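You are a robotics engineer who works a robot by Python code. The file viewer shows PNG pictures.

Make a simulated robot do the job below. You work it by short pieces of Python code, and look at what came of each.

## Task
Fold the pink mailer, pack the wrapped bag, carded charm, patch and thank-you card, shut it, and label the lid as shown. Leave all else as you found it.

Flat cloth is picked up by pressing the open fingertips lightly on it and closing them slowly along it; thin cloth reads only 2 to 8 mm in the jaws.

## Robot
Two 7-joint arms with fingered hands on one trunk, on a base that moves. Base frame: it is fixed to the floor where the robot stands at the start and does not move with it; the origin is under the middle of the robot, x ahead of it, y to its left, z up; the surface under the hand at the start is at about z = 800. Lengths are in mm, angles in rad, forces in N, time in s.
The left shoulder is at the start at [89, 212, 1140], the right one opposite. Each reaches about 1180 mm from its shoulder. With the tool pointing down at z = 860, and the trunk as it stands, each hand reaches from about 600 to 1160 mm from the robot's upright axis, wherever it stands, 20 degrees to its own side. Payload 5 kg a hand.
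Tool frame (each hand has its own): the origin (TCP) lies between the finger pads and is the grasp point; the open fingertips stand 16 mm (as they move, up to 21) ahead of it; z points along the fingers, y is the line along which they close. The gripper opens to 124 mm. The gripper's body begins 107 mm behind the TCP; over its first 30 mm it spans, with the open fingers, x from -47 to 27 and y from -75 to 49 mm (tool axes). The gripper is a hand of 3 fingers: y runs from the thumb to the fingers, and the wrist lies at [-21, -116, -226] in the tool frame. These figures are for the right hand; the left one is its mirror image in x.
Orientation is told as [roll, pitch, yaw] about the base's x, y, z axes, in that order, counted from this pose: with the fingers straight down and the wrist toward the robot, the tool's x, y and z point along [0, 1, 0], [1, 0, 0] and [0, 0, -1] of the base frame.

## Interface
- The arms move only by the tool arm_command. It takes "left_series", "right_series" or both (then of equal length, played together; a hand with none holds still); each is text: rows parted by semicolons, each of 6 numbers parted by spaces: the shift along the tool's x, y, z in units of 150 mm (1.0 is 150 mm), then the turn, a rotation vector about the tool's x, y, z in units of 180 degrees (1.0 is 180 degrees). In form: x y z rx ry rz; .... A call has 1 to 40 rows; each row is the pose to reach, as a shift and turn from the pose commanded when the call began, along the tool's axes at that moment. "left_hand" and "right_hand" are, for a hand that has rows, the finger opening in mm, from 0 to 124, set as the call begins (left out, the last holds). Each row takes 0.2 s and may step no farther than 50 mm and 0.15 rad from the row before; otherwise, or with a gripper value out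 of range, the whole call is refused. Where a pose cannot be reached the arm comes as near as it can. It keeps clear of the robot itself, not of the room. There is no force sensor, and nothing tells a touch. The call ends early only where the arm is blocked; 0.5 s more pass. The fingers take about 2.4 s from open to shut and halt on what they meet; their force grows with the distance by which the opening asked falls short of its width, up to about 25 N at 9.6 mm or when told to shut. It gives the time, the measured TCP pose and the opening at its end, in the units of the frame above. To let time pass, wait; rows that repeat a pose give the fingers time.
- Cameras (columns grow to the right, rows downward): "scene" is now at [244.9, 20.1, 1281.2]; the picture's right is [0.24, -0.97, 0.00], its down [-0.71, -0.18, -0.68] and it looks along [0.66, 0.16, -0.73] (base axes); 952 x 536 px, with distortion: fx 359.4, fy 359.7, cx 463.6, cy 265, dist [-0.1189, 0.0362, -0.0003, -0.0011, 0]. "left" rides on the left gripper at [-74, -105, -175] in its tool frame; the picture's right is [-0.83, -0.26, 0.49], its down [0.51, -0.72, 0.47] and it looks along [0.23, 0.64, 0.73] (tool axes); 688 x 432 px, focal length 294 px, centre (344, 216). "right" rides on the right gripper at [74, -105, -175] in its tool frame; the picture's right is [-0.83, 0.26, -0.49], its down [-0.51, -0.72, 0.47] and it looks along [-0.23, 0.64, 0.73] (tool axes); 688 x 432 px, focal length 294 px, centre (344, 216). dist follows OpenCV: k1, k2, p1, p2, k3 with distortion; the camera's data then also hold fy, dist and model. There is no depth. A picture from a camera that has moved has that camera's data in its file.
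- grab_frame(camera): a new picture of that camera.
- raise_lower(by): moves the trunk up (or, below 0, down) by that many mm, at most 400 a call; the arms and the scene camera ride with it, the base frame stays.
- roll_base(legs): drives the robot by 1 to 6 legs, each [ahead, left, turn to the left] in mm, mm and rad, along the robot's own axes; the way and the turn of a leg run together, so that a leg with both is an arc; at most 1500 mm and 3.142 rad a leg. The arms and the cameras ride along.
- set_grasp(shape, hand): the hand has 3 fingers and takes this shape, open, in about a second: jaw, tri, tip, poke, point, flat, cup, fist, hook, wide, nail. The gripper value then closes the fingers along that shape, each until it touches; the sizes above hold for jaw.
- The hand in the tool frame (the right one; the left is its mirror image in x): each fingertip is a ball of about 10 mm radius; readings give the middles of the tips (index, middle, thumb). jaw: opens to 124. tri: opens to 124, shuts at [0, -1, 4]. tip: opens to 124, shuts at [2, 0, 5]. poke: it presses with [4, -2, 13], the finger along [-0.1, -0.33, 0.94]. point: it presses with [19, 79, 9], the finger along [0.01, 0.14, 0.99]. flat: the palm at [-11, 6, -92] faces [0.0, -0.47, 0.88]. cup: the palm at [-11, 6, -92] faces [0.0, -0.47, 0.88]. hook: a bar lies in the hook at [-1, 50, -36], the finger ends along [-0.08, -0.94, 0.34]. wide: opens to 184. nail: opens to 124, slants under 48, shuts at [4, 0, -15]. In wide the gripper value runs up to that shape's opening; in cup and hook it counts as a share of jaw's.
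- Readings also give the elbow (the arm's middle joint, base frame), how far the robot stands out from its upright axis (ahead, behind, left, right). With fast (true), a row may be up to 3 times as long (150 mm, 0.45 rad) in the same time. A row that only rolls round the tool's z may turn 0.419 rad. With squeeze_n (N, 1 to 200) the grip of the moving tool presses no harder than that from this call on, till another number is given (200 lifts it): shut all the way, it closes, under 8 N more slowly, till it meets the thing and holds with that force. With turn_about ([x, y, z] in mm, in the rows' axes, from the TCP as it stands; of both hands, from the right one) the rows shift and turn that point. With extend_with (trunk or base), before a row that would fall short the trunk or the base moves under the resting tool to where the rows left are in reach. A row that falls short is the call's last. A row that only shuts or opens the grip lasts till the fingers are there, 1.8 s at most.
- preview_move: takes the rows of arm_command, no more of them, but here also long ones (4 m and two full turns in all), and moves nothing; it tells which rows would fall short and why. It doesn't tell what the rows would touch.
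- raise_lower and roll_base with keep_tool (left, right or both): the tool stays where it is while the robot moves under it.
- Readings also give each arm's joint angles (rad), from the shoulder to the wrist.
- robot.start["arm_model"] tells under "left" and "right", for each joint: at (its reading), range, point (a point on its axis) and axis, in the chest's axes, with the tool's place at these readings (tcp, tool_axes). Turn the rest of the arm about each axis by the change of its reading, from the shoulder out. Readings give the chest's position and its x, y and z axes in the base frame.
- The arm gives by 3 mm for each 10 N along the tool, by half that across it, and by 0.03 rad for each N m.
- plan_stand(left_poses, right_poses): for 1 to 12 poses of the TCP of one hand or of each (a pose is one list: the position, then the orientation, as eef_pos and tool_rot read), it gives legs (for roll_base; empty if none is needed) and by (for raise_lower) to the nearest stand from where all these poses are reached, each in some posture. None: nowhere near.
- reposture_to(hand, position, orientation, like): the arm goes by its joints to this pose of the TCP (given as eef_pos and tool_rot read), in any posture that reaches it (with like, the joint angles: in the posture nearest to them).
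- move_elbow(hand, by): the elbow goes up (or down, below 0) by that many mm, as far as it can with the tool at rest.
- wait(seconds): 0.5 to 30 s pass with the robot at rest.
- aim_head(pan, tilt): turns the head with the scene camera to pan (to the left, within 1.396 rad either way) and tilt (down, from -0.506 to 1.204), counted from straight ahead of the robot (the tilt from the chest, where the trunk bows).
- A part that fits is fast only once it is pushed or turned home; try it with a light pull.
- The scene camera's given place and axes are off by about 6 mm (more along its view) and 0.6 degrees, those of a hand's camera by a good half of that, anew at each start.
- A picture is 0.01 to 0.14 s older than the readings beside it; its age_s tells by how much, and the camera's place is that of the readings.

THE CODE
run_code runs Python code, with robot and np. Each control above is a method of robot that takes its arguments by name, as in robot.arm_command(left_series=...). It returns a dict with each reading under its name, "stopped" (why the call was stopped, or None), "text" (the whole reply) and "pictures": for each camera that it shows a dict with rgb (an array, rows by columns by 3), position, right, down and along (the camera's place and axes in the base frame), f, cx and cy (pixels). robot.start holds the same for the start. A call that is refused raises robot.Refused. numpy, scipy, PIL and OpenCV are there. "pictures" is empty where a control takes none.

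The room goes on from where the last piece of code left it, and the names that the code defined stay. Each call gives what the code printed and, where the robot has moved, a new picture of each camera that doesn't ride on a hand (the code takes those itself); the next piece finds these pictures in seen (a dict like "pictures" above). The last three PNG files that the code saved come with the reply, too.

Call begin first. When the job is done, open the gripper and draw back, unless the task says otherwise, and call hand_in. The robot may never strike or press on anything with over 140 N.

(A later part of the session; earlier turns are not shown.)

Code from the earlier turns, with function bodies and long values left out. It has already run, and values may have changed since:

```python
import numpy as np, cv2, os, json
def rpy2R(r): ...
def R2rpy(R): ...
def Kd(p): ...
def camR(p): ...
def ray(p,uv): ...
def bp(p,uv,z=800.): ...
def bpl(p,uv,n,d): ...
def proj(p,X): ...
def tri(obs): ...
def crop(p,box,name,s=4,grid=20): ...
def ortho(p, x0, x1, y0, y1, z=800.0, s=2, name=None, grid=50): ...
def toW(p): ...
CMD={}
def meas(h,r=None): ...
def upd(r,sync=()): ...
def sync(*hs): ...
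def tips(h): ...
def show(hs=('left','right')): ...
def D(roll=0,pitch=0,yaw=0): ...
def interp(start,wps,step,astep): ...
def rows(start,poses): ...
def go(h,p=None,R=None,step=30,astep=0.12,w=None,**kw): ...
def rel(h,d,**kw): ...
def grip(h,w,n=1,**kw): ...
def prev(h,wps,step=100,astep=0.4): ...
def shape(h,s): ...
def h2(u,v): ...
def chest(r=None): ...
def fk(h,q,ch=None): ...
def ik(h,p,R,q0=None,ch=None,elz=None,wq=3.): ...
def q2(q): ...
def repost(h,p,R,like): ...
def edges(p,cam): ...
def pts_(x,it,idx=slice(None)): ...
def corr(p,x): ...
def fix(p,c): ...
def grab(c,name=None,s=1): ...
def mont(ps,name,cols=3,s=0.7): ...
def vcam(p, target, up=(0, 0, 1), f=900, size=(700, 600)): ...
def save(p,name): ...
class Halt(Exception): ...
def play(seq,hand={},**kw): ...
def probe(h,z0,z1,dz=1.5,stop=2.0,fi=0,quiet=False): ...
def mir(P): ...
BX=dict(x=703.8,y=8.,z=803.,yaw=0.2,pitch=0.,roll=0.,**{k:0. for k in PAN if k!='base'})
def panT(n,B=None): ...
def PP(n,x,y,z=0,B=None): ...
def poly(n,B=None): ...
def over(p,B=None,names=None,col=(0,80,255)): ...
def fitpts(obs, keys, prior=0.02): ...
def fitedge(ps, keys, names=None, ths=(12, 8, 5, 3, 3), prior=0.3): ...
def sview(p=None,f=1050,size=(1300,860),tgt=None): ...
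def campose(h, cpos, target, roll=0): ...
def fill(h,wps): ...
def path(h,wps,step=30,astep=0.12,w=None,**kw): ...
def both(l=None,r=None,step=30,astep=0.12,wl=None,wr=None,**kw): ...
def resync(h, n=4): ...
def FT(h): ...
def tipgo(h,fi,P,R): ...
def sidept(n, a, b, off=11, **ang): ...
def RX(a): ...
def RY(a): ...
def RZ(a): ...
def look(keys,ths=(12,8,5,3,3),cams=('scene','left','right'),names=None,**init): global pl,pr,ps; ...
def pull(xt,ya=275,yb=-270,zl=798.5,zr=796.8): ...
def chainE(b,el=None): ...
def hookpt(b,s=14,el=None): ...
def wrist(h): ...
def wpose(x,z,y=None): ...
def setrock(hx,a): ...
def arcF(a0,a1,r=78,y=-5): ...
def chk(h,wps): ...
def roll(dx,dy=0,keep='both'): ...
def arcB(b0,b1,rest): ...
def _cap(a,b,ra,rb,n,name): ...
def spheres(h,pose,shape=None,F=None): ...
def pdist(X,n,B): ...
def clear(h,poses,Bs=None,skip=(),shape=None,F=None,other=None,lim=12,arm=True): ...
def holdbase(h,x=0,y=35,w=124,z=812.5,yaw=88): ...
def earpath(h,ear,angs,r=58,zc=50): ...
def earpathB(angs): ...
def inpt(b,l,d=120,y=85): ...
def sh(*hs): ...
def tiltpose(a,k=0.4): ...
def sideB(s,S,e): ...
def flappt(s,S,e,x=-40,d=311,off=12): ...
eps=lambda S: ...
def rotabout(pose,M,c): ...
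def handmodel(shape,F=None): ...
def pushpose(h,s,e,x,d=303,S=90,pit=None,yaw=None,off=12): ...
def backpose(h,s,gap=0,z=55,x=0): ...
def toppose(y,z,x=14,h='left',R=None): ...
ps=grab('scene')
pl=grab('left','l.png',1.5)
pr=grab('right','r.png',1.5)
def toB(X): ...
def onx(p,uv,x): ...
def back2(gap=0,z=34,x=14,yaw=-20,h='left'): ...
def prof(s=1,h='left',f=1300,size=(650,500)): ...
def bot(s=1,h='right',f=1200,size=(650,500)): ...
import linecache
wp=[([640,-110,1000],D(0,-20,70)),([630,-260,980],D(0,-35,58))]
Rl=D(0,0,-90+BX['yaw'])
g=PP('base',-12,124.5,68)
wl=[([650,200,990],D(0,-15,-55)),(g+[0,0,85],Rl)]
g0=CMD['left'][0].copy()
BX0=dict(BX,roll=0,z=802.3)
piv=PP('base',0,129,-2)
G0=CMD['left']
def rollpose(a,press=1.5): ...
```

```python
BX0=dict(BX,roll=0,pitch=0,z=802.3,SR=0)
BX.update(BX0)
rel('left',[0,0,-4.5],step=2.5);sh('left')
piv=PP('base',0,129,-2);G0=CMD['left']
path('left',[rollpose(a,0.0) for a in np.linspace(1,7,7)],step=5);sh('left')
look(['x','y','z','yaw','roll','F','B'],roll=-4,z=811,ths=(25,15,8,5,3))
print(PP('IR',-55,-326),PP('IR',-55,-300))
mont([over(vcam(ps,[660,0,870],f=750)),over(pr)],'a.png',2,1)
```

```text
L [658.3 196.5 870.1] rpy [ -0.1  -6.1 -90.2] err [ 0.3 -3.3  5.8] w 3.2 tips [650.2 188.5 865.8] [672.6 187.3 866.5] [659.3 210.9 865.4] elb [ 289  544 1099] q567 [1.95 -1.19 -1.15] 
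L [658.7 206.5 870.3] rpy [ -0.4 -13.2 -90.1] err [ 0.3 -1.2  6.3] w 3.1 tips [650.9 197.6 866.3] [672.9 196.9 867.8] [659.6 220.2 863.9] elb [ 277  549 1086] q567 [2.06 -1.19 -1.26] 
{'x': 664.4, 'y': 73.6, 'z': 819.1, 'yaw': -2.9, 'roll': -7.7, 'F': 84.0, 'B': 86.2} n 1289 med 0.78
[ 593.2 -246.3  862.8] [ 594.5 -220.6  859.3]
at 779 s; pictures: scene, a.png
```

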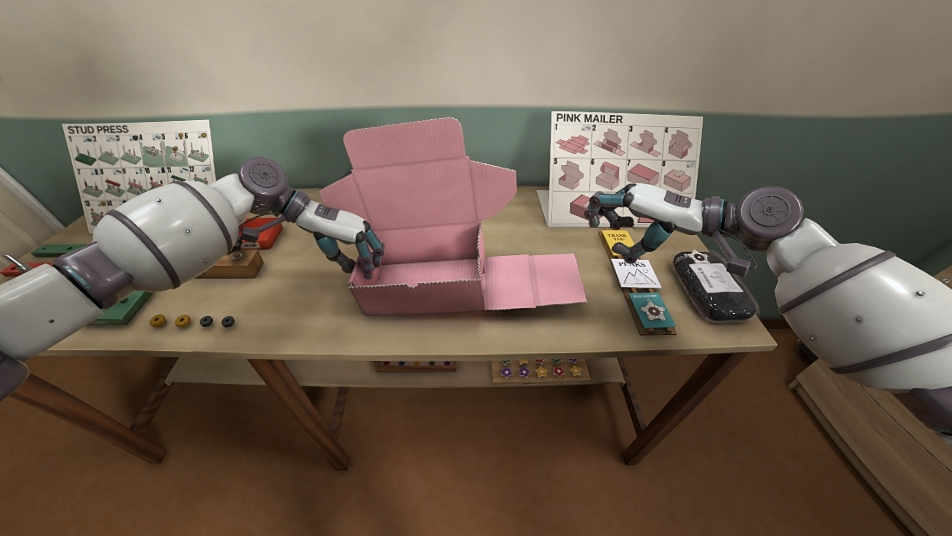

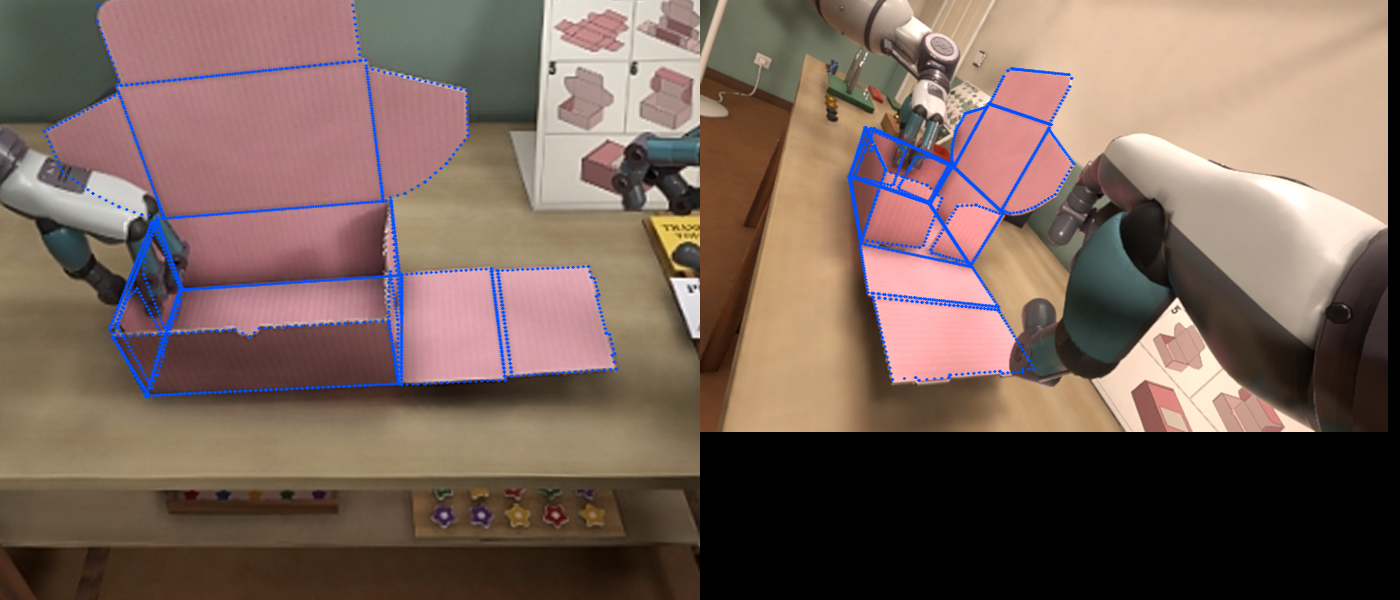

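```python
path('left',[rollpose(a,0.0) for a in (6,5.0)],step=5)
look(['x','y','z','yaw','roll'],roll=-5.6,z=815,ths=(15,8,5,3))
Rr=D(0,-35,58+BX['yaw'])
c=PP('IR',-44,-311);print(c,PP('IR',-44,-326))
out=-(RZ(58+BX['yaw'])@[1,0,0])
P=[tipgo('right',2,[c[0]+out[0]*k,c[1]+out[1]*k,z],Rr) for k,z in ((50,890),(45,830),(0,826))]
clear('right',interp(CMD['right'],P,10,.3),other=CMD['left'],lim=20);chk('right',P)
```

```text
{'x': 664.6, 'y': 72.9, 'z': 813.9, 'yaw': -2.8, 'roll': -5.1} n 1313 med 0.84
[ 605.6 -234.4  841.6] [ 604.8 -249.3  842.9]
right clear: t1/IR -3@20, t0/IR 4@18, t0/table 6@20, m0/IR 13@20, t2/IR 14@20, i0/IR 14@20 of 21
at 779 s; pictures: scene
```

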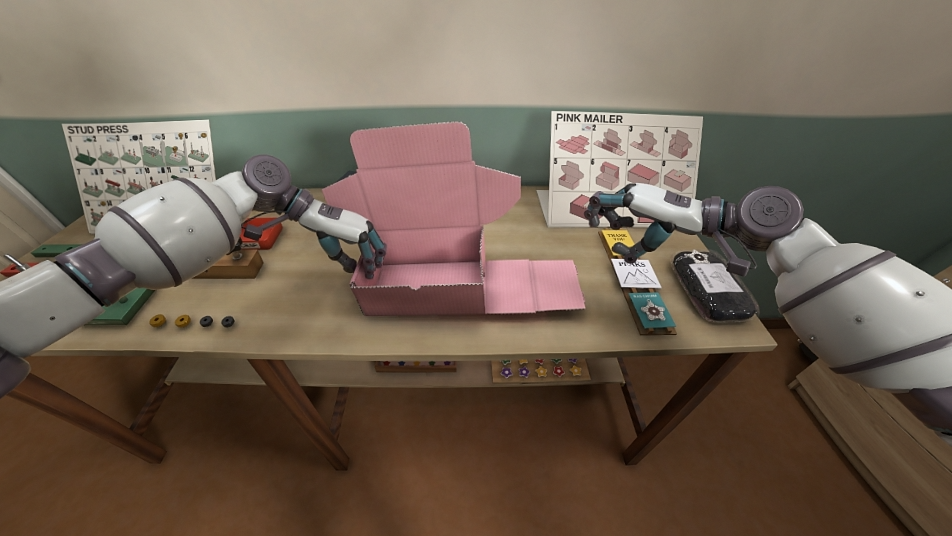

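```python
P=[tipgo('right',2,[c[0]+out[0]*k,c[1]+out[1]*k,z],Rr) for k,z in ((50,890),(45,830),(3,826))]
path('right',P[:2],step=20);path('right',P[2:],step=8);sh('right')
v1=grab('right')
path('left',[rollpose(a,0.0) for a in (4,3.3)],step=5)
rel('left',[0,0,4],step=3);grip('left',40,2);sh()
look(['x','y','z','yaw','roll','SR'],roll=-3,z=809,ths=(15,8,5,3))
mont([over(vcam(ps,[660,-20,870],f=750)),v1,pr,pl],'a.png',2,1)
```

```text
R [ 625.7 -210.3  833. ] rpy [ -0.2 -35.1  55.5] err [-1.5 -3.5  1.1] w 46.4 tips [ 633.6 -193.2  864.1] [ 615.6 -247.4  877.2] [ 602.5 -240.4  827. ] elb [ 102 -559  939] q567 [1.82 -0.67 -0.99] 
L [657.4 202.1 868.4] rpy [ -0.5  -9.5 -90.2] err [-0.8 -1.5  0.1] w 41.4 tips [648.6 172.2 868.8] [673.4 171.2 868. ] [657.4 231.9 860.2] elb [ 283  548 1094] q567 [2.01 -1.18 -1.20] 
R [ 628.  -209.7  834.1] rpy [ -0.2 -35.1  55.5] err [ 0.8 -2.9  2.2] w 46.4 tips [ 635.9 -192.6  865.2] [ 617.9 -246.7  878.3] [ 603.8 -238.6  828.7] elb [ 106 -560  937] q567 [1.82 -0.67 -0.99] 
{'x': 664.1, 'y': 73.8, 'z': 807.3, 'yaw': -2.9, 'roll': -1.9, 'SR': 7.2} n 1097 med 0.78
at 787 s; pictures: scene, a.png
```

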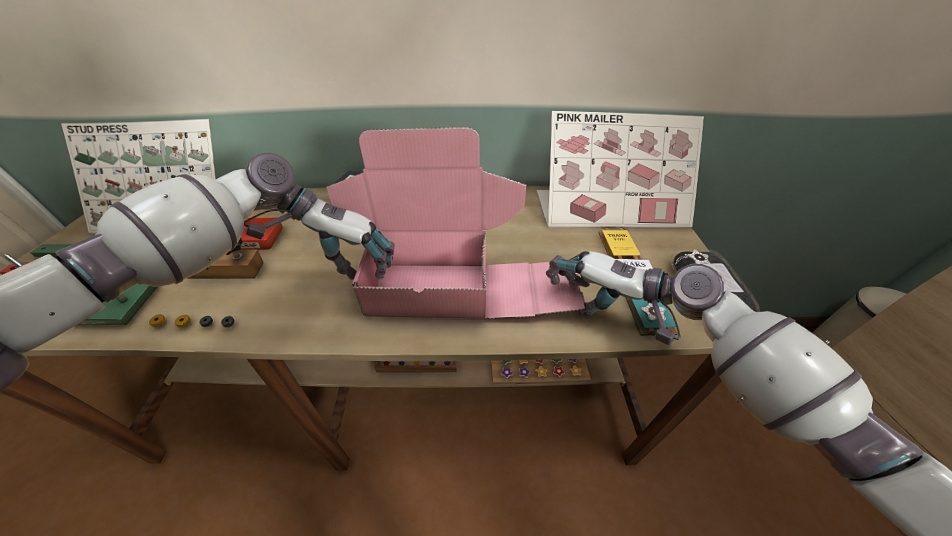

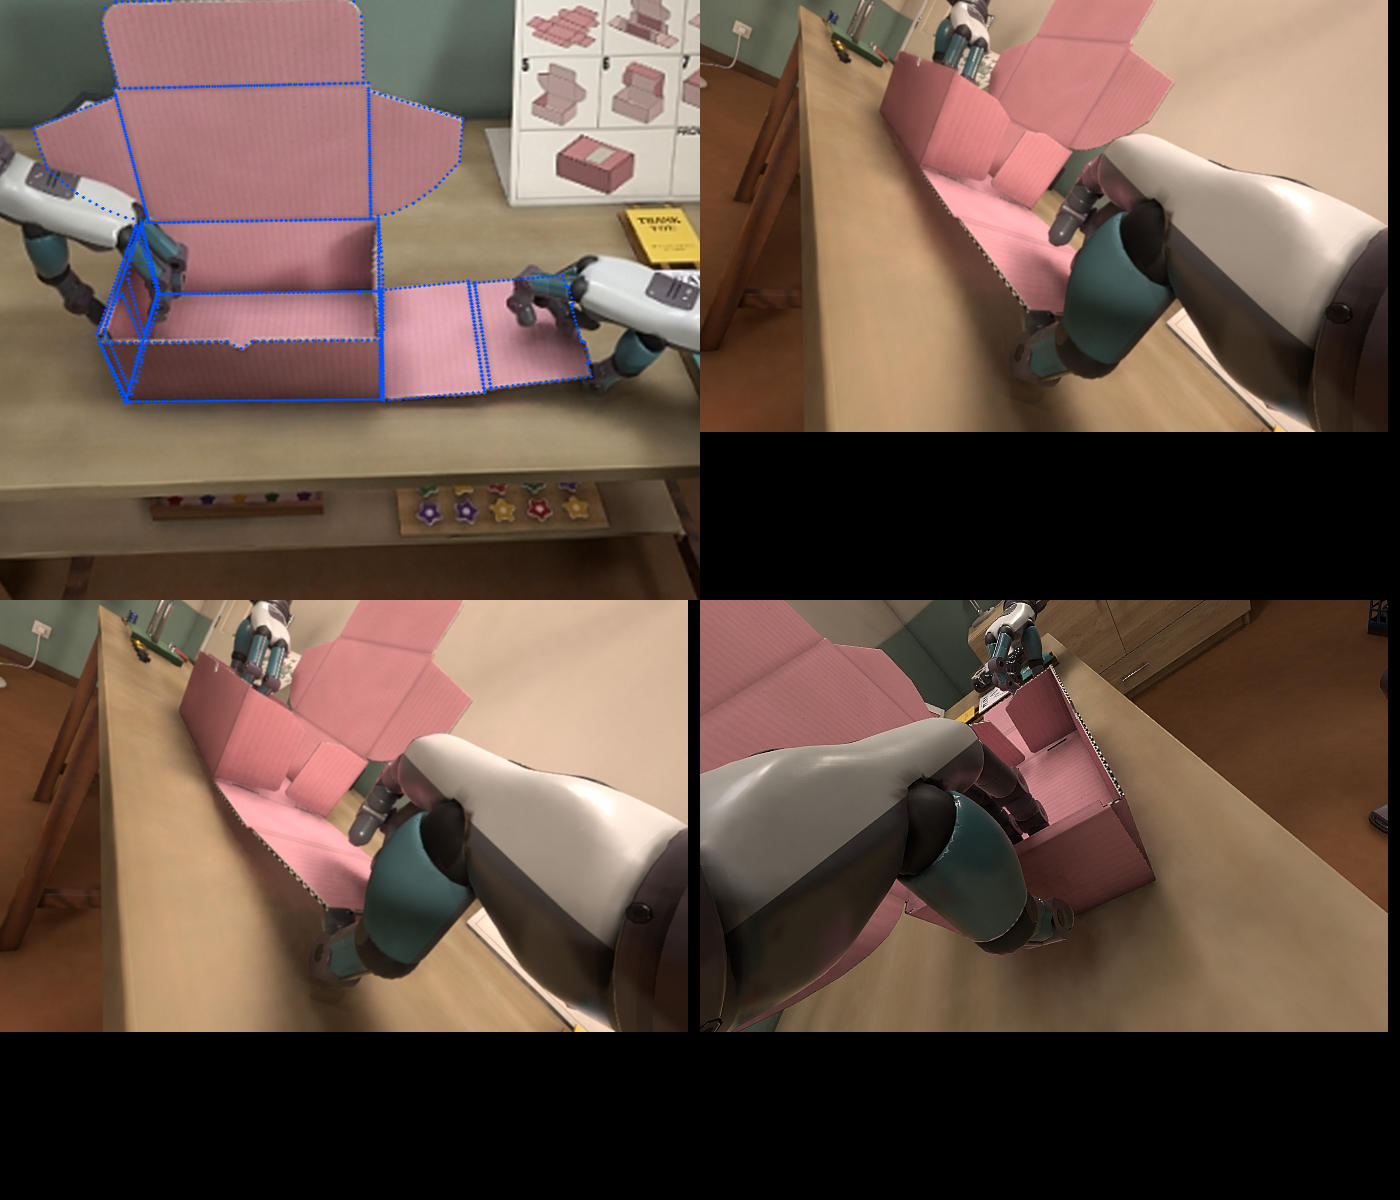

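```python
rel('left',[0,8,90],step=20);grip('left',20,1);resync('left',2)
Rl=D(0,-1,-80+BX['yaw'])
for y in (10,20,30):
    c=PP('base',-10,y);clear('left',[([c[0],c[1],z],Rl) for z in (900,860,813)],[dict(BX,roll=0,z=802.3)]*3,skip=['base','table'],lim=25)
BX.update(roll=0,z=802.3)
holdbase('left',x=-10,y=15,w=20,z=813,yaw=80)
look(['x','y','yaw','SR','IR','eFR','eBR'],tR=2,IR=2,SR=9,ths=(12,8,5,3))
mont([over(vcam(ps,[660,-20,870],f=750)),over(pl)],'a.png',2,1)
```

```text
left clear: ok of 3
left clear: ok of 3
left clear: ok of 3
left clear: ok of 10
L [655.2  90.9 819.5] rpy [ -0.1  -0.8 -82.8] err [0.3 1.6 6.5] w 20.1 tips [648.3  71.  815. ] [673.3  72.3 814.5] [652.5 111.7 815. ] elb [ 326  497 1081] q567 [1.71 -1.01 -0.81] 
{'x': 665.0, 'y': 74.9, 'yaw': -3.0, 'SR': 9.4, 'IR': 3.5, 'eFR': 94.3, 'eBR': 93.5} n 1005 med 0.8
at 794 s; pictures: scene, a.png
```

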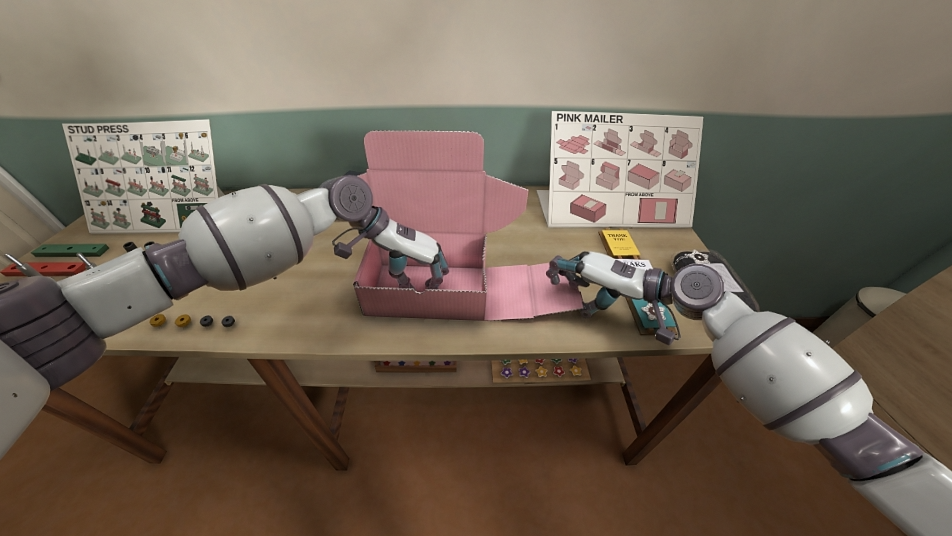

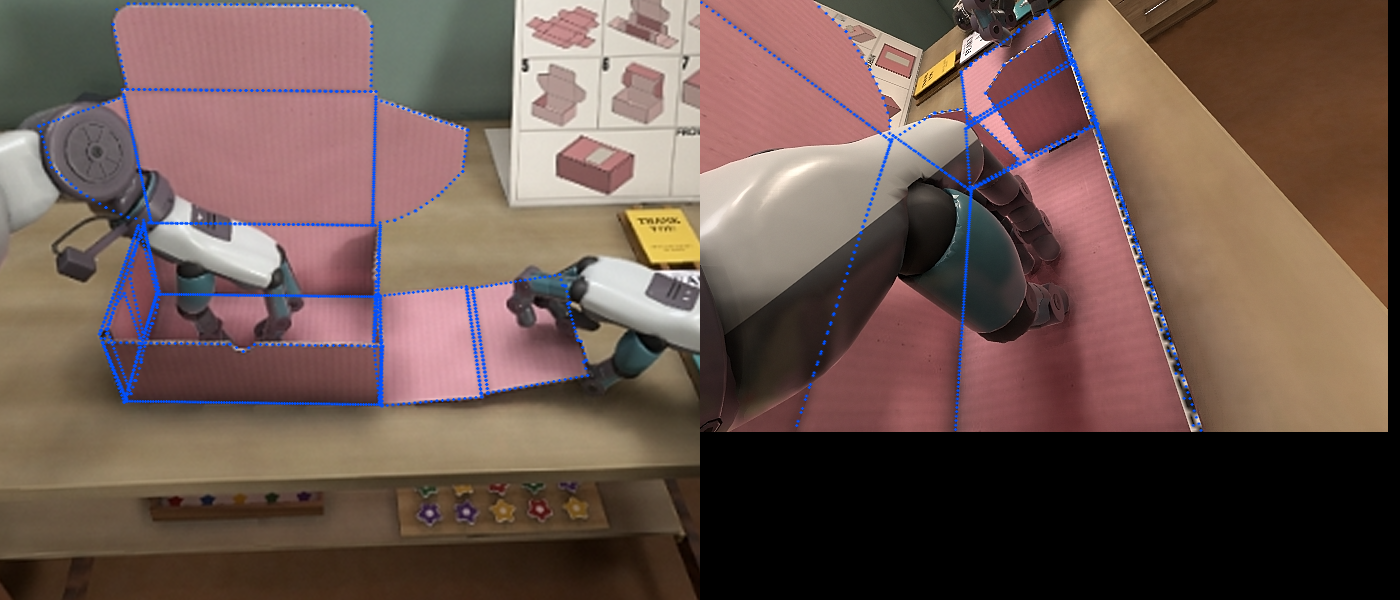

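```python
Rr=CMD['right'][1]
Ss=np.arange(10,91,4.)
P=[tipgo('right',2,flappt('R',S,eps(S)),Rr) for S in Ss];Bs=[sideB('R',S,eps(S)) for S in Ss]
print(P[0][0],CMD['right'][0])
clear('right',P,Bs,skip=[('t0','IR')],other=CMD['left'],lim=20);chk('right',P[::3])
path('right',P[:10],step=12);sh()
look(['x','y','yaw','SR','IR'],SR=46,tR=9,IR=9,ths=(20,12,8,5,3))
mont([over(vcam(ps,[640,-40,870],f=800)),over(pr)],'a.png',2,1)
```

```text
[ 633.4 -203.6  833.1] [ 627.2 -206.8  831.9]
right clear: t1/IR -2@0, t0/table 8@0, m0/IR 9@10, t2/IR 15@0 of 21
L [654.7  90.9 819.5] rpy [ -0.2  -0.5 -82.7] err [-0.1  1.6  6.5] w 19.7 tips [647.9  71.  814.9] [672.9  72.4 814.3] [652.1 111.8 815.1] elb [ 329  496 1089] q567 [1.72 -1.00 -0.81] 
R [ 635.3 -142.9  949.2] rpy [ -0.3 -35.2  55.5] err [-1.5 -4.2  0. ] w 46.2 tips [ 643.2 -125.8  980.4] [ 625.1 -180.   993.4] [ 611.4 -172.6  943.9] elb [ 159 -566  976] q567 [1.57 -0.66 -0.56] 
{'x': 664.5, 'y': 75.2, 'yaw': -3.1, 'SR': 45.7, 'IR': 8.5} n 1168 med 0.94
at 799 s; pictures: scene, a.png
```

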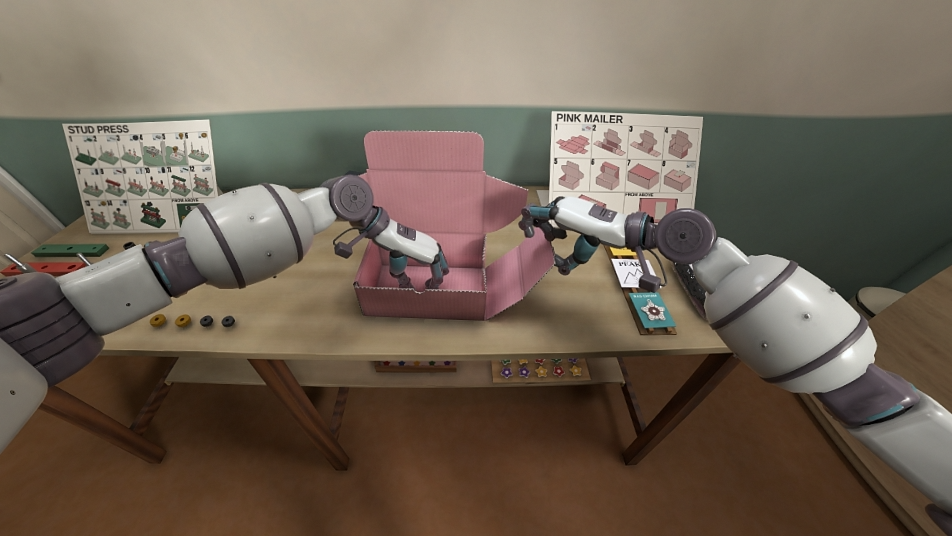

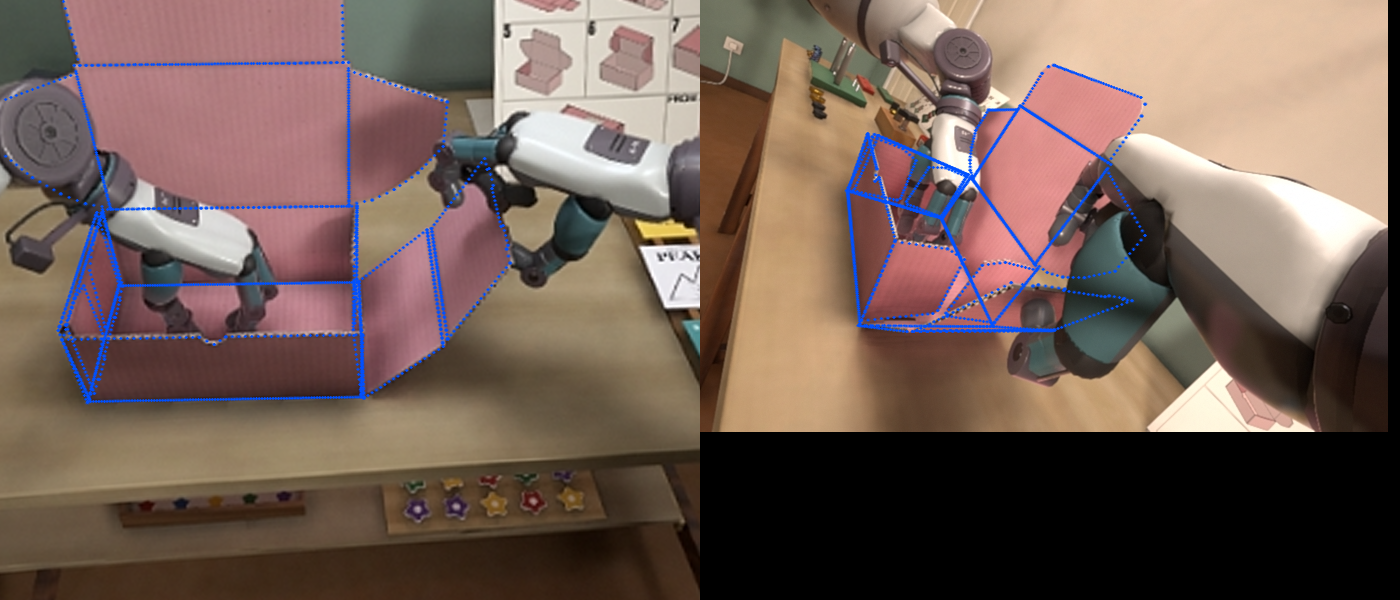

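```python
Ss=np.arange(50,91,4.)
P=[tipgo('right',2,flappt('R',S,eps(S)),Rr) for S in Ss]
path('right',P,step=12);sh()
look(['x','y','yaw','SR','IR','eFR','eBR'],SR=90,tR=10,IR=10,ths=(15,8,5,3))
es=np.arange(24,65,5.)
P=[tipgo('right',2,flappt('R',90,e,d=310),Rr) for e in es];Bs=[sideB('R',90,e) for e in es]
clear('right',P,Bs,skip=[('t0','IR')],other=CMD['left'],lim=25);chk('right',P[::3])
for B in Bs[-4:]: clear('left',[CMD['left']],[B],skip=['base','table'],lim=25)
mont([over(vcam(ps,[660,20,890],f=1000)),over(pl),over(pr)],'a.png',2,1)
```

```text
L [654.9  90.6 819. ] rpy [ -0.2  -0.5 -82.7] err [0.  1.4 6. ] w 21.9 tips [648.   70.8 814.4] [673.   72.1 813.8] [652.1 111.6 815.1] elb [ 330  496 1088] q567 [1.72 -1.00 -0.81] 
R [641.3  -7.3 990.6] rpy [ -0.2 -35.1  55.5] err [-1.3 -3.5  0.3] w 45.2 tips [ 649.3    9.8 1021.7] [ 631.2  -44.3 1034.8] [617.4 -36.1 984.2] elb [ 233 -492  948] q567 [1.17 -0.74 -0.18] 
{'x': 666.9, 'y': 74.8, 'yaw': -3.0, 'SR': 89.4, 'IR': 13.1, 'eFR': 93.3, 'eBR': 93.3} n 652 med 0.96
right clear: t1/IR 18@8, m0/IR 19@0 of 9
left clear: ok of 1
left clear: ok of 1
left clear: palm/IR 24@0 of 1
left clear: palm/IR 16@0 of 1
at 803 s; pictures: scene, a.png
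```

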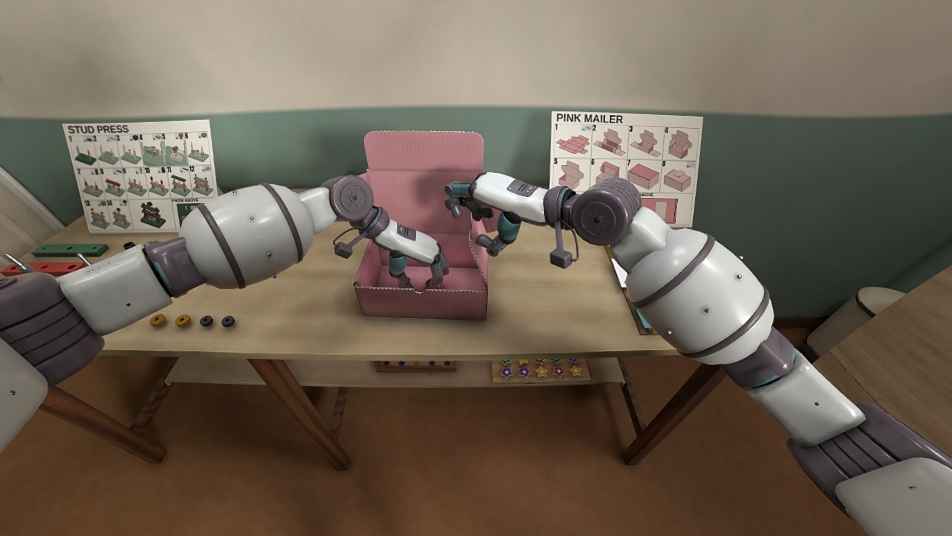

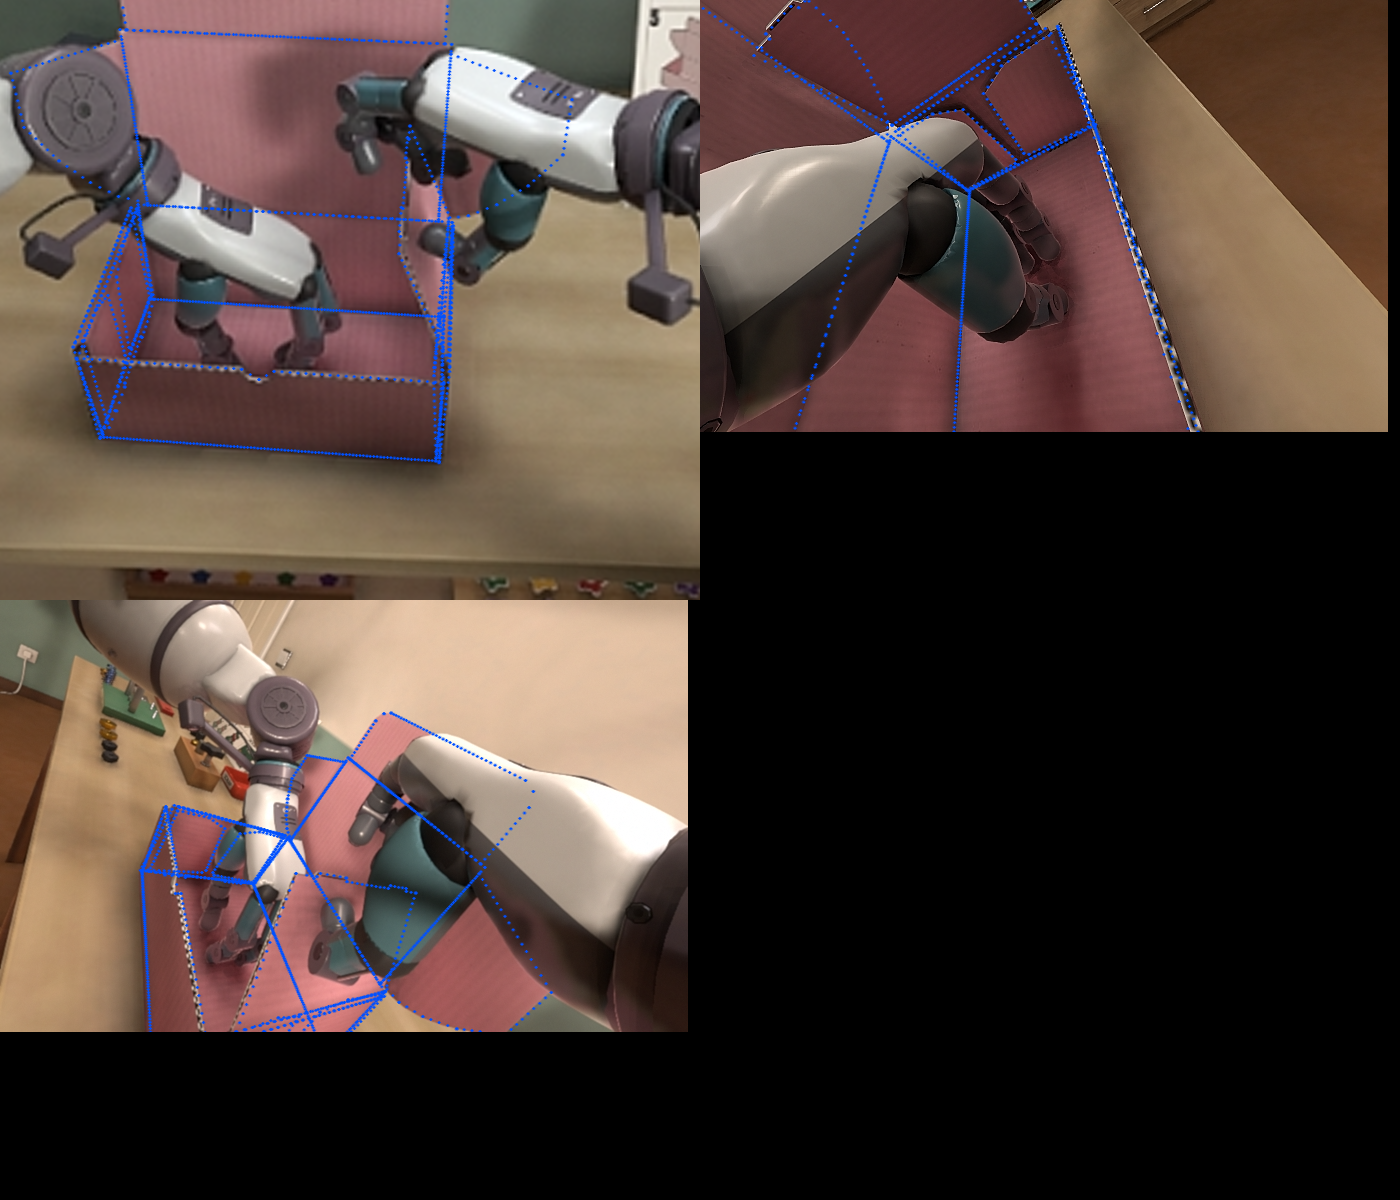

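```python
es=np.arange(26,63,6.)
P=[tipgo('right',2,flappt('R',90,e,d=310),Rr) for e in es]
path('right',P,step=8);sh()
look(['x','y','yaw','SR','IR'],SR=90,tR=30,IR=30,ths=(15,8,5,3))
p0,R0l=CMD['left']
w1=[(p0+[0,0,15],R0l),(p0+[6,22,50],R0l),(p0+[8,45,110],D(0,-5,-80+BX['yaw'])),(p0+[0,95,170],D(0,-15,-75))]
clear('left',interp(CMD['left'],w1,10,.1),other=CMD['right'],skip=['base','table'],lim=25)
mont([over(vcam(ps,[660,20,890],f=1000)),over(pl),over(pr)],'a.png',2,1)
```

```text
L [655.   90.9 819.3] rpy [ -0.2  -0.5 -82.7] err [0.1 1.7 6.3] w 20.2 tips [648.1  71.1 814.7] [673.1  72.4 814.1] [652.2 111.9 815.4] elb [ 330  496 1088] q567 [1.72 -1.00 -0.81] 
R [645.9  42.3 959.3] rpy [ -0.2 -35.   55.6] err [-1.9 -2.8 -0.3] w 46.1 tips [653.8  59.4 990.4] [ 635.9    5.3 1003.6] [622.   14.2 953. ] elb [ 246 -452  927] q567 [1.06 -0.72 -0.15] 
{'x': 668.2, 'y': 77.6, 'yaw': -4.1, 'SR': 87.1, 'IR': 32.5} n 595 med 1.58
left clear: palm/other -3@9, i2/other 3@10, m2/other 7@10, palm/IR 14@1, i2/IR 21@2, i1/other 21@13, m2/IR 22@2 of 22
at 807 s; pictures: scene, a.png
```

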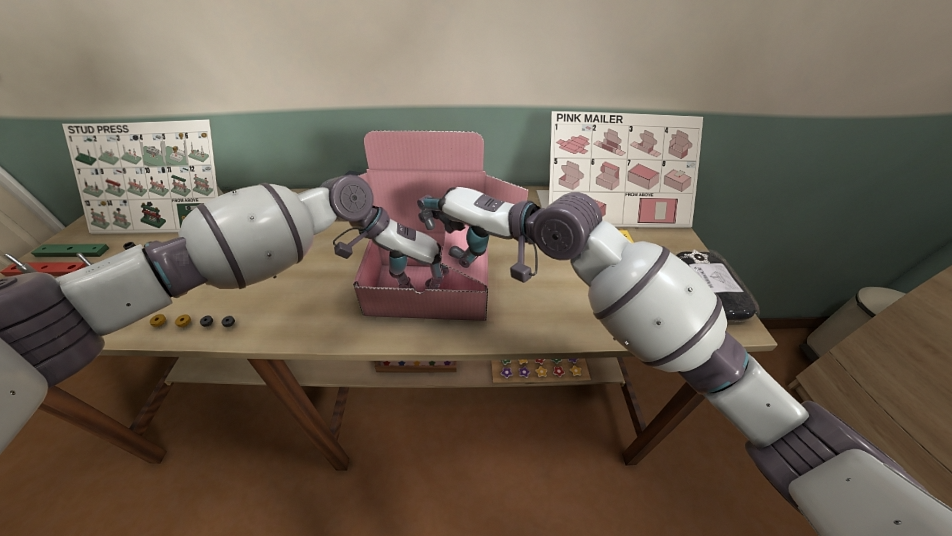

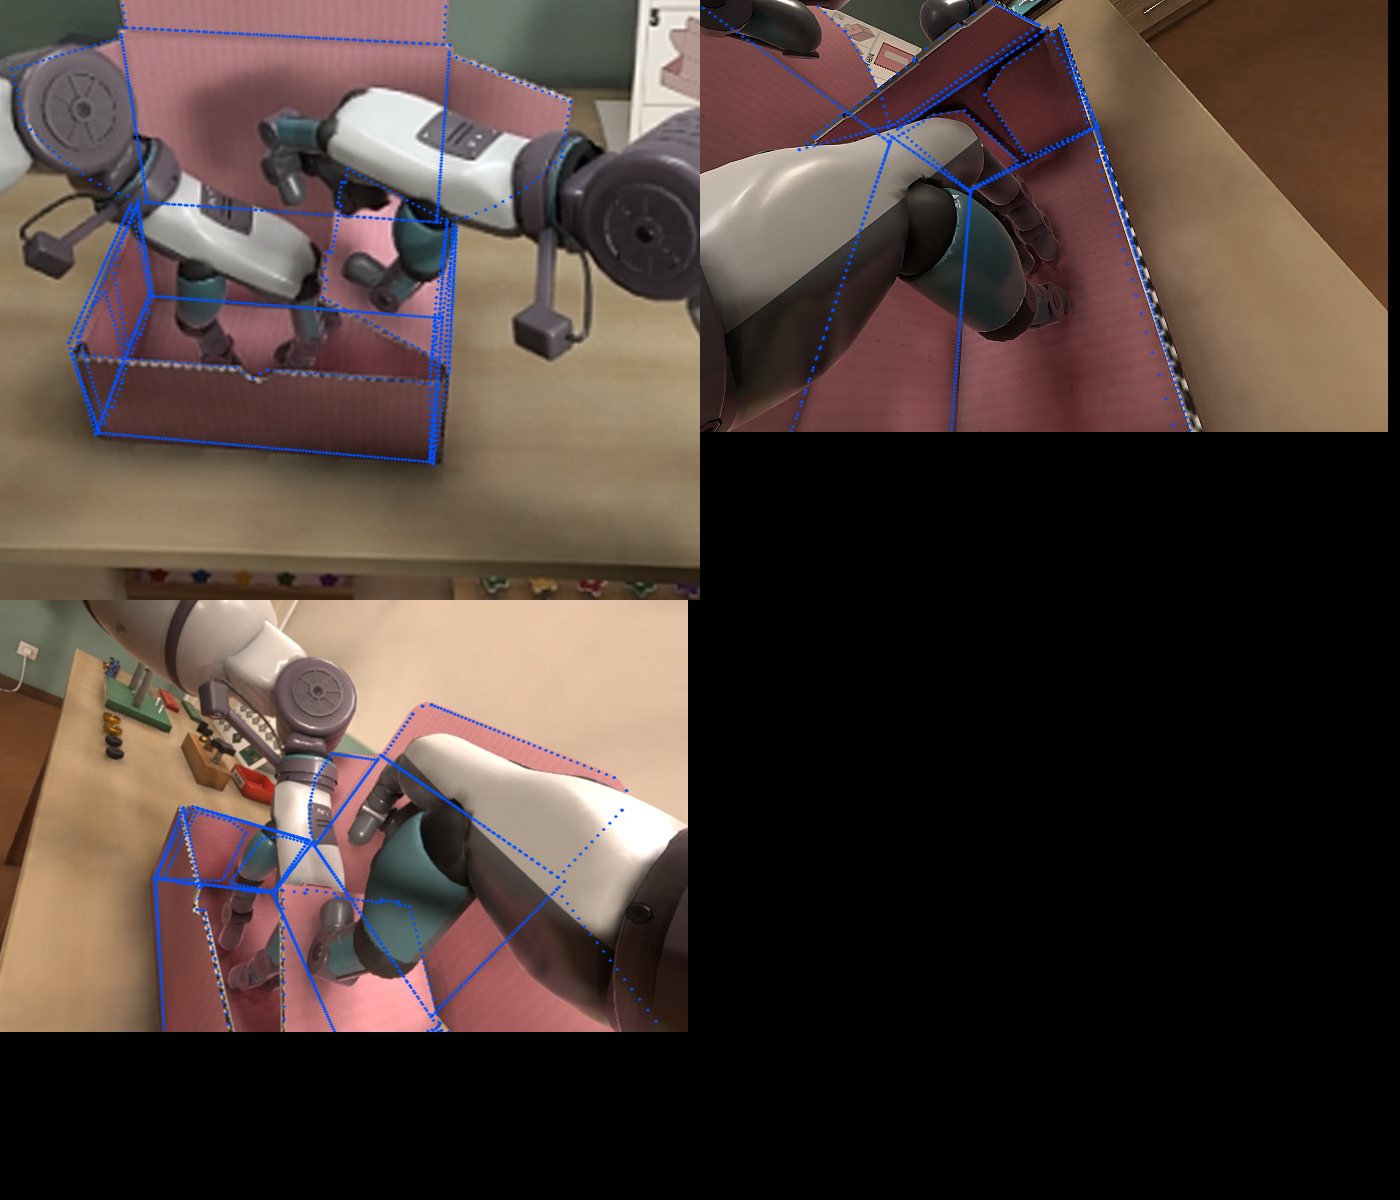

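```python
BX.update(x=665,y=75,yaw=-3.0,SR=89.5,tR=31,IR=31)
w1=[(p0+[0,0,13],R0l),(p0+[4,40,45],R0l),(p0+[6,68,100],D(0,-3,-80+BX['yaw'])),(p0+[0,110,165],D(0,-12,-78))]
clear('left',interp(CMD['left'],w1,10,.1),other=CMD['right'],skip=['base','table'],lim=25)
chk('left',w1)
```

```text
left clear: t0/IL 9@15, t0/tL 9@15, palm/IR 11@1, t1/tL 14@10, t1/IL 14@10, t0/SL 16@15, palm/other 16@5, t0/eFL 17@13, i2/IR 20@1, m2/IR 20@1, t1/SL 21@10, t1/eFL 21@9 of 23
at 807 s; pictures: scene
```

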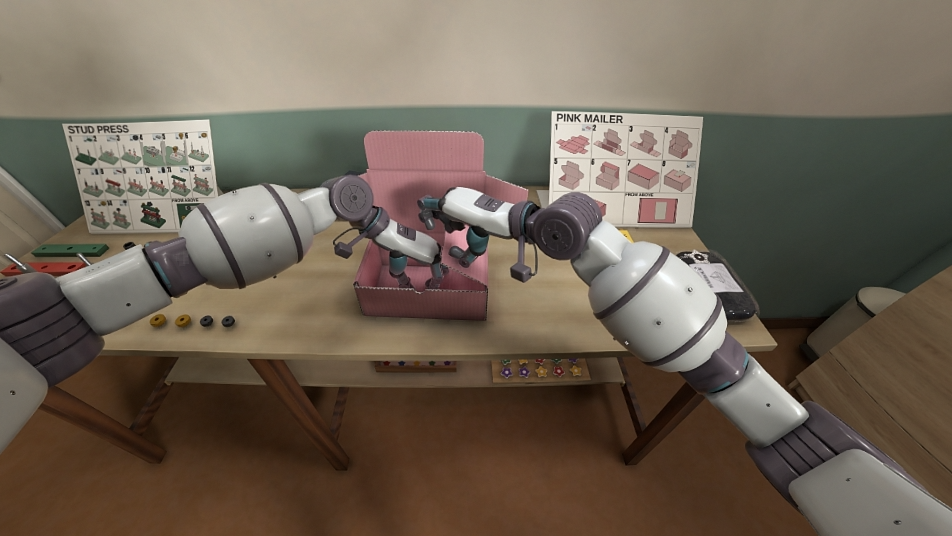

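```python
w1=[(p0+[0,0,13],R0l),(p0+[4,38,45],R0l),(p0+[6,62,102],D(0,-3,-80+BX['yaw'])),(p0+[0,110,175],D(0,-12,-78))]
path('left',w1,step=15)
shape('left','point');resync('left',2);print(FT('left'))
look(['x','y','yaw','IR'],ths=(8,5,3))
P=[tipgo('right',2,flappt('R',90,e,d=d,x=x,off=13.5),Rr) for e,d,x in [(68,307,-42),(74,304,-44),(80,301,-46)]]
path('right',P,step=6);sh('right')
look(['x','y','yaw','IR'],tR=40,IR=40,ths=(8,5,3))
e=BX['tR']+BX['IR']
Pp=pushpose('left','R',e,34,off=30)
clear('left',interp(CMD['left'],[Pp],15,.1),other=CMD['right'],lim=15);chk('left',[Pp])
mont([over(vcam(ps,[660,20,890],f=1000)),over(pl),over(pr)],'a.png',2,1)
```

```text
[[-18.9  77.3   0.5]
 [ 14.2  -8.9 -70. ]
 [-23.   36.3 -31.8]]
{'x': 665.3, 'y': 75.9, 'yaw': -3.1, 'IR': 31.2} n 933 med 1.01
R [640.5  47.1 935.8] rpy [ -0.4 -34.8  55.6] err [ 0.5 -3.2 -0.4] w 45.6 tips [648.4  64.3 966.8] [630.4  10.2 980.3] [616.5  19.9 930.1] elb [ 237 -448  917] q567 [1.03 -0.70 -0.16] 
{'x': 664.1, 'y': 76.4, 'yaw': -3.4, 'IR': 43.0} n 977 med 0.84
left clear: i0/other -3@2, t0/other -0@6, i1/other 5@4, wrist/T 12@8, m2/lid 13@8, m1/lid 13@8 of 9
at 814 s; pictures: scene, a.png
```

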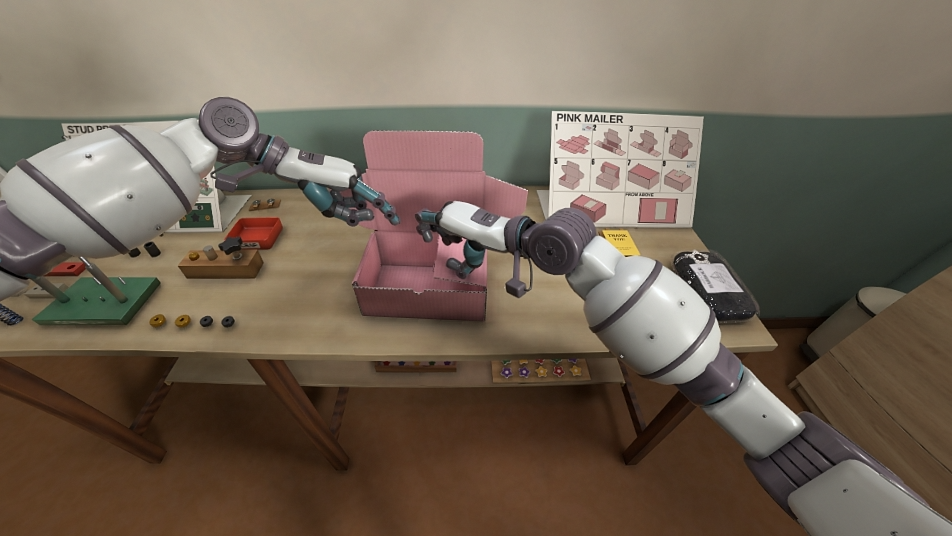

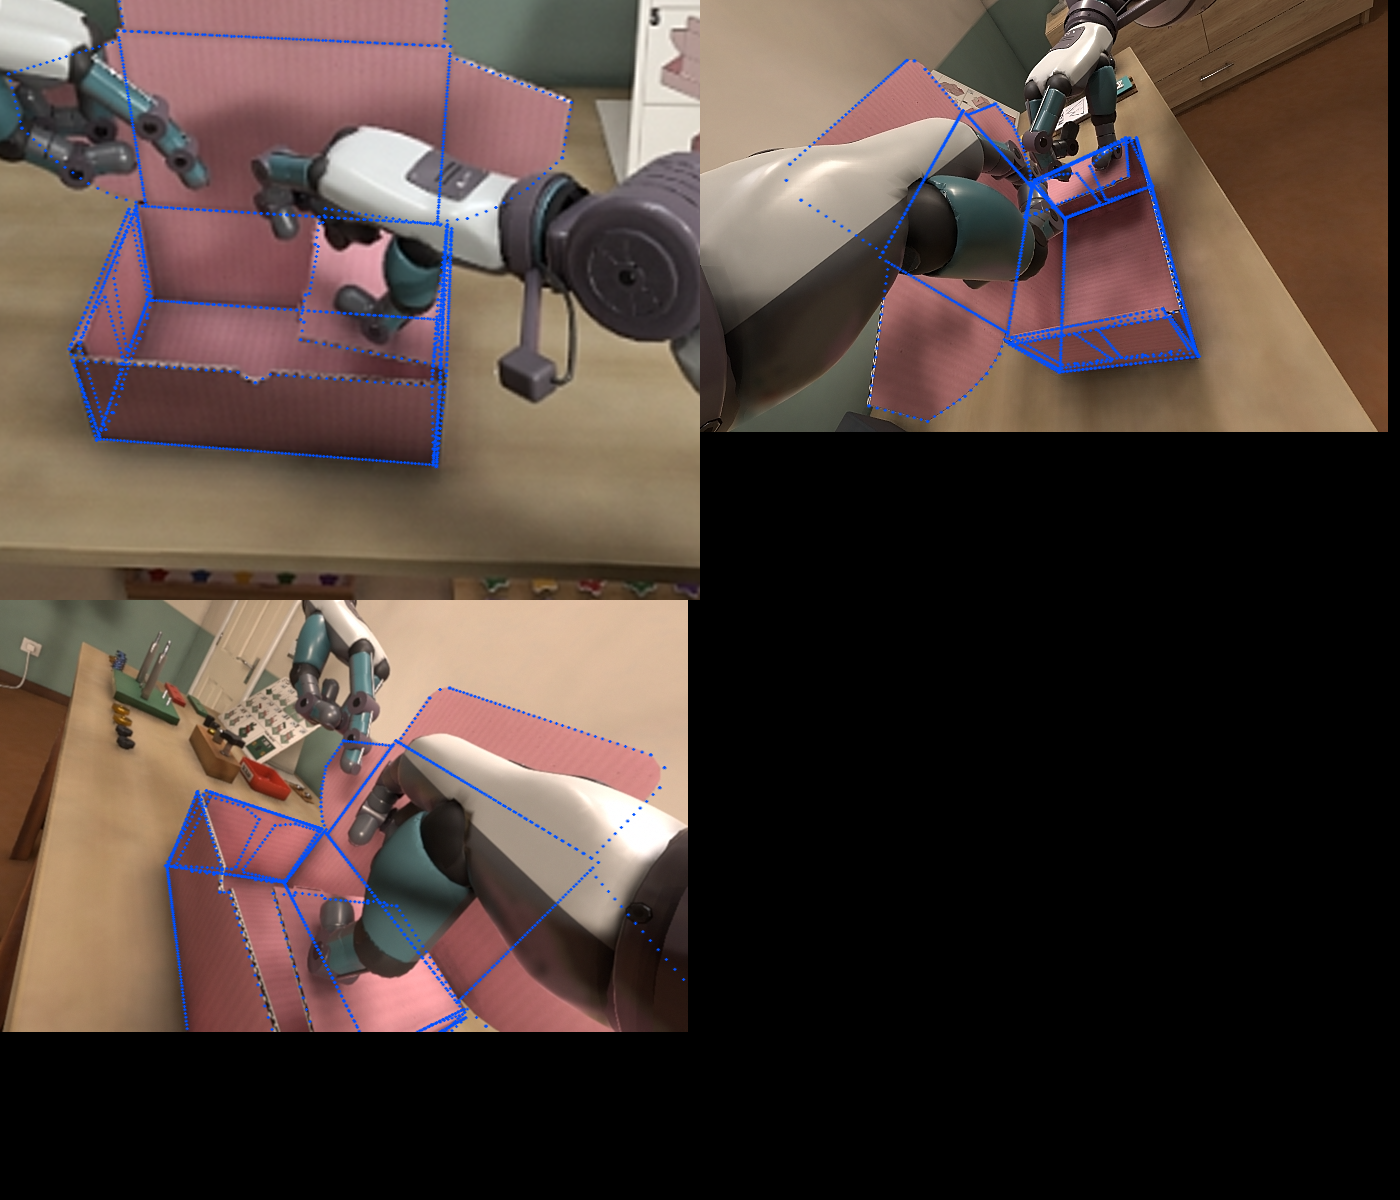

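```python
Pr=tipgo('right',2,flappt('R',90,80,d=299,x=-54,off=13.5),Rr)
go('right',*Pr,step=5)
Pp=pushpose('left','R',e,35,off=28)
wp=[(Pp[0]+[4,100,25],Pp[1]),Pp]
clear('left',interp(CMD['left'],wp,12,.1),other=CMD['right'],lim=15);chk('left',wp)
P=[pushpose('left','R',e_,36) for e_ in (80,87,94)]
clear('left',P,[sideB('R',90,e_) for e_ in (80,87,94)],other=CMD['right'],lim=15)
```

```text
left clear: wrist/T 11@14, m2/lid 12@14, m1/lid 12@14, m2/T 14@8 of 15
left clear: i0/IR 1@2, wrist/lid 8@2, wrist/T 8@2, m2/lid 9@2, m1/lid 9@2, wrist/WL 10@2, palm/lid 12@2, palm/T 13@2, palm/WL 14@2 of 3
at 815 s; pictures: scene
```

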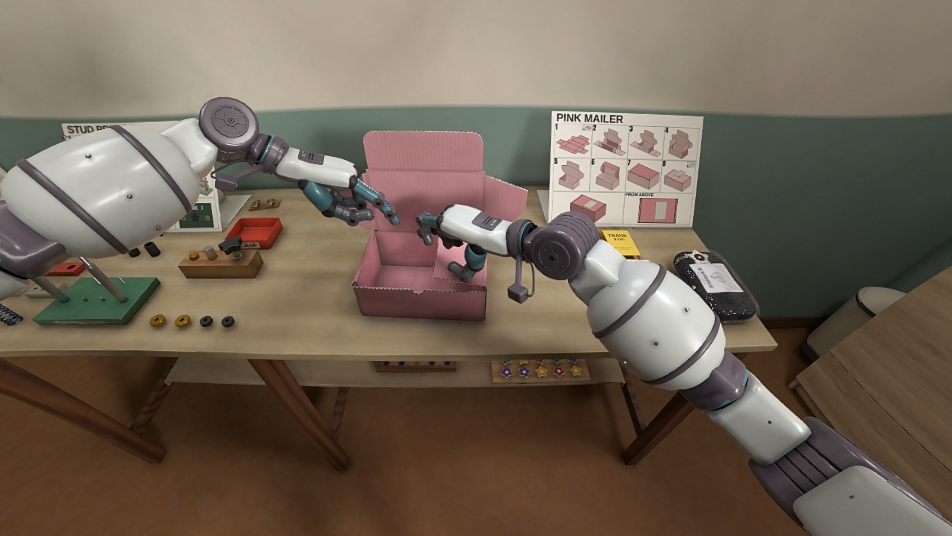

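```python
Pp=pushpose('left','R',e,32,off=28)
wp=[(Pp[0]+[4,100,25],Pp[1]),Pp]
path('left',wp,step=18)
path('left',[pushpose('left','R',e_,32) for e_ in (80,87,95)],step=6);sh('left')
back=-(RZ(55.6)@[1,0,0]);q0=CMD['right'][0].copy()
path('right',[(q0+[0,0,8]+back*10,None),(q0+[0,0,15]+back*70,None),(q0+[0,0,20]+back*170,None)],step=15)
look(['x','y','yaw','SR','IR'],tR=47,IR=47,ths=(12,8,5,3))
shape('right','poke');resync('right',2);sh()
mont([over(vcam(ps,[660,20,890],f=1000)),over(pl),over(pr)],'a.png',2,1)
wp=[(back2(45,h='right')[0]+[0,0,60],D(0,-30,25)),back2(45,h='right'),back2(15,h='right')]
clear('right',interp(CMD['right'],wp,15,.1),other=CMD['left'],lim=15);chk('right',wp)
```

```text
L [704.  100.2 901.2] rpy [ -0.2  -8.7 -86.5] err [-2.  -2.3  1.5] w 119.0 tips [691.2  22.1 913. ] [717.3 120.4 969. ] [683.1  67.8 938.2] elb [ 340  487 1098] q567 [1.91 -1.13 -1.01] 
{'x': 663.8, 'y': 76.2, 'yaw': -3.3, 'SR': 89.9, 'IR': 41.7} n 1056 med 1.09
L [704.2 100.6 901.4] rpy [ -0.1  -8.5 -86.4] err [-1.8 -1.9  1.7] w 0.0 tips [690.1  23.3 912.4] [717.4 120.6 969.3] [683.3  68.  938.3] elb [ 343  486 1101] q567 [1.91 -1.13 -1.01] 
R [532.9 -96.5 956.8] rpy [ -0.2 -34.9  55.5] err [ 0.  0. -0.] w 0.1 tips [530.7 -90.4 954.5] [ 522.8 -133.7 1001.3] [ 508.4 -117.7  996. ] elb [ 114 -598  992] q567 [1.28 -0.56 -0.22] 
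right clear: t0/SR 10@15, i1/SR 14@15, i2/tR 15@15, i2/SR 15@15 of 16
at 826 s; pictures: scene, a.png
```

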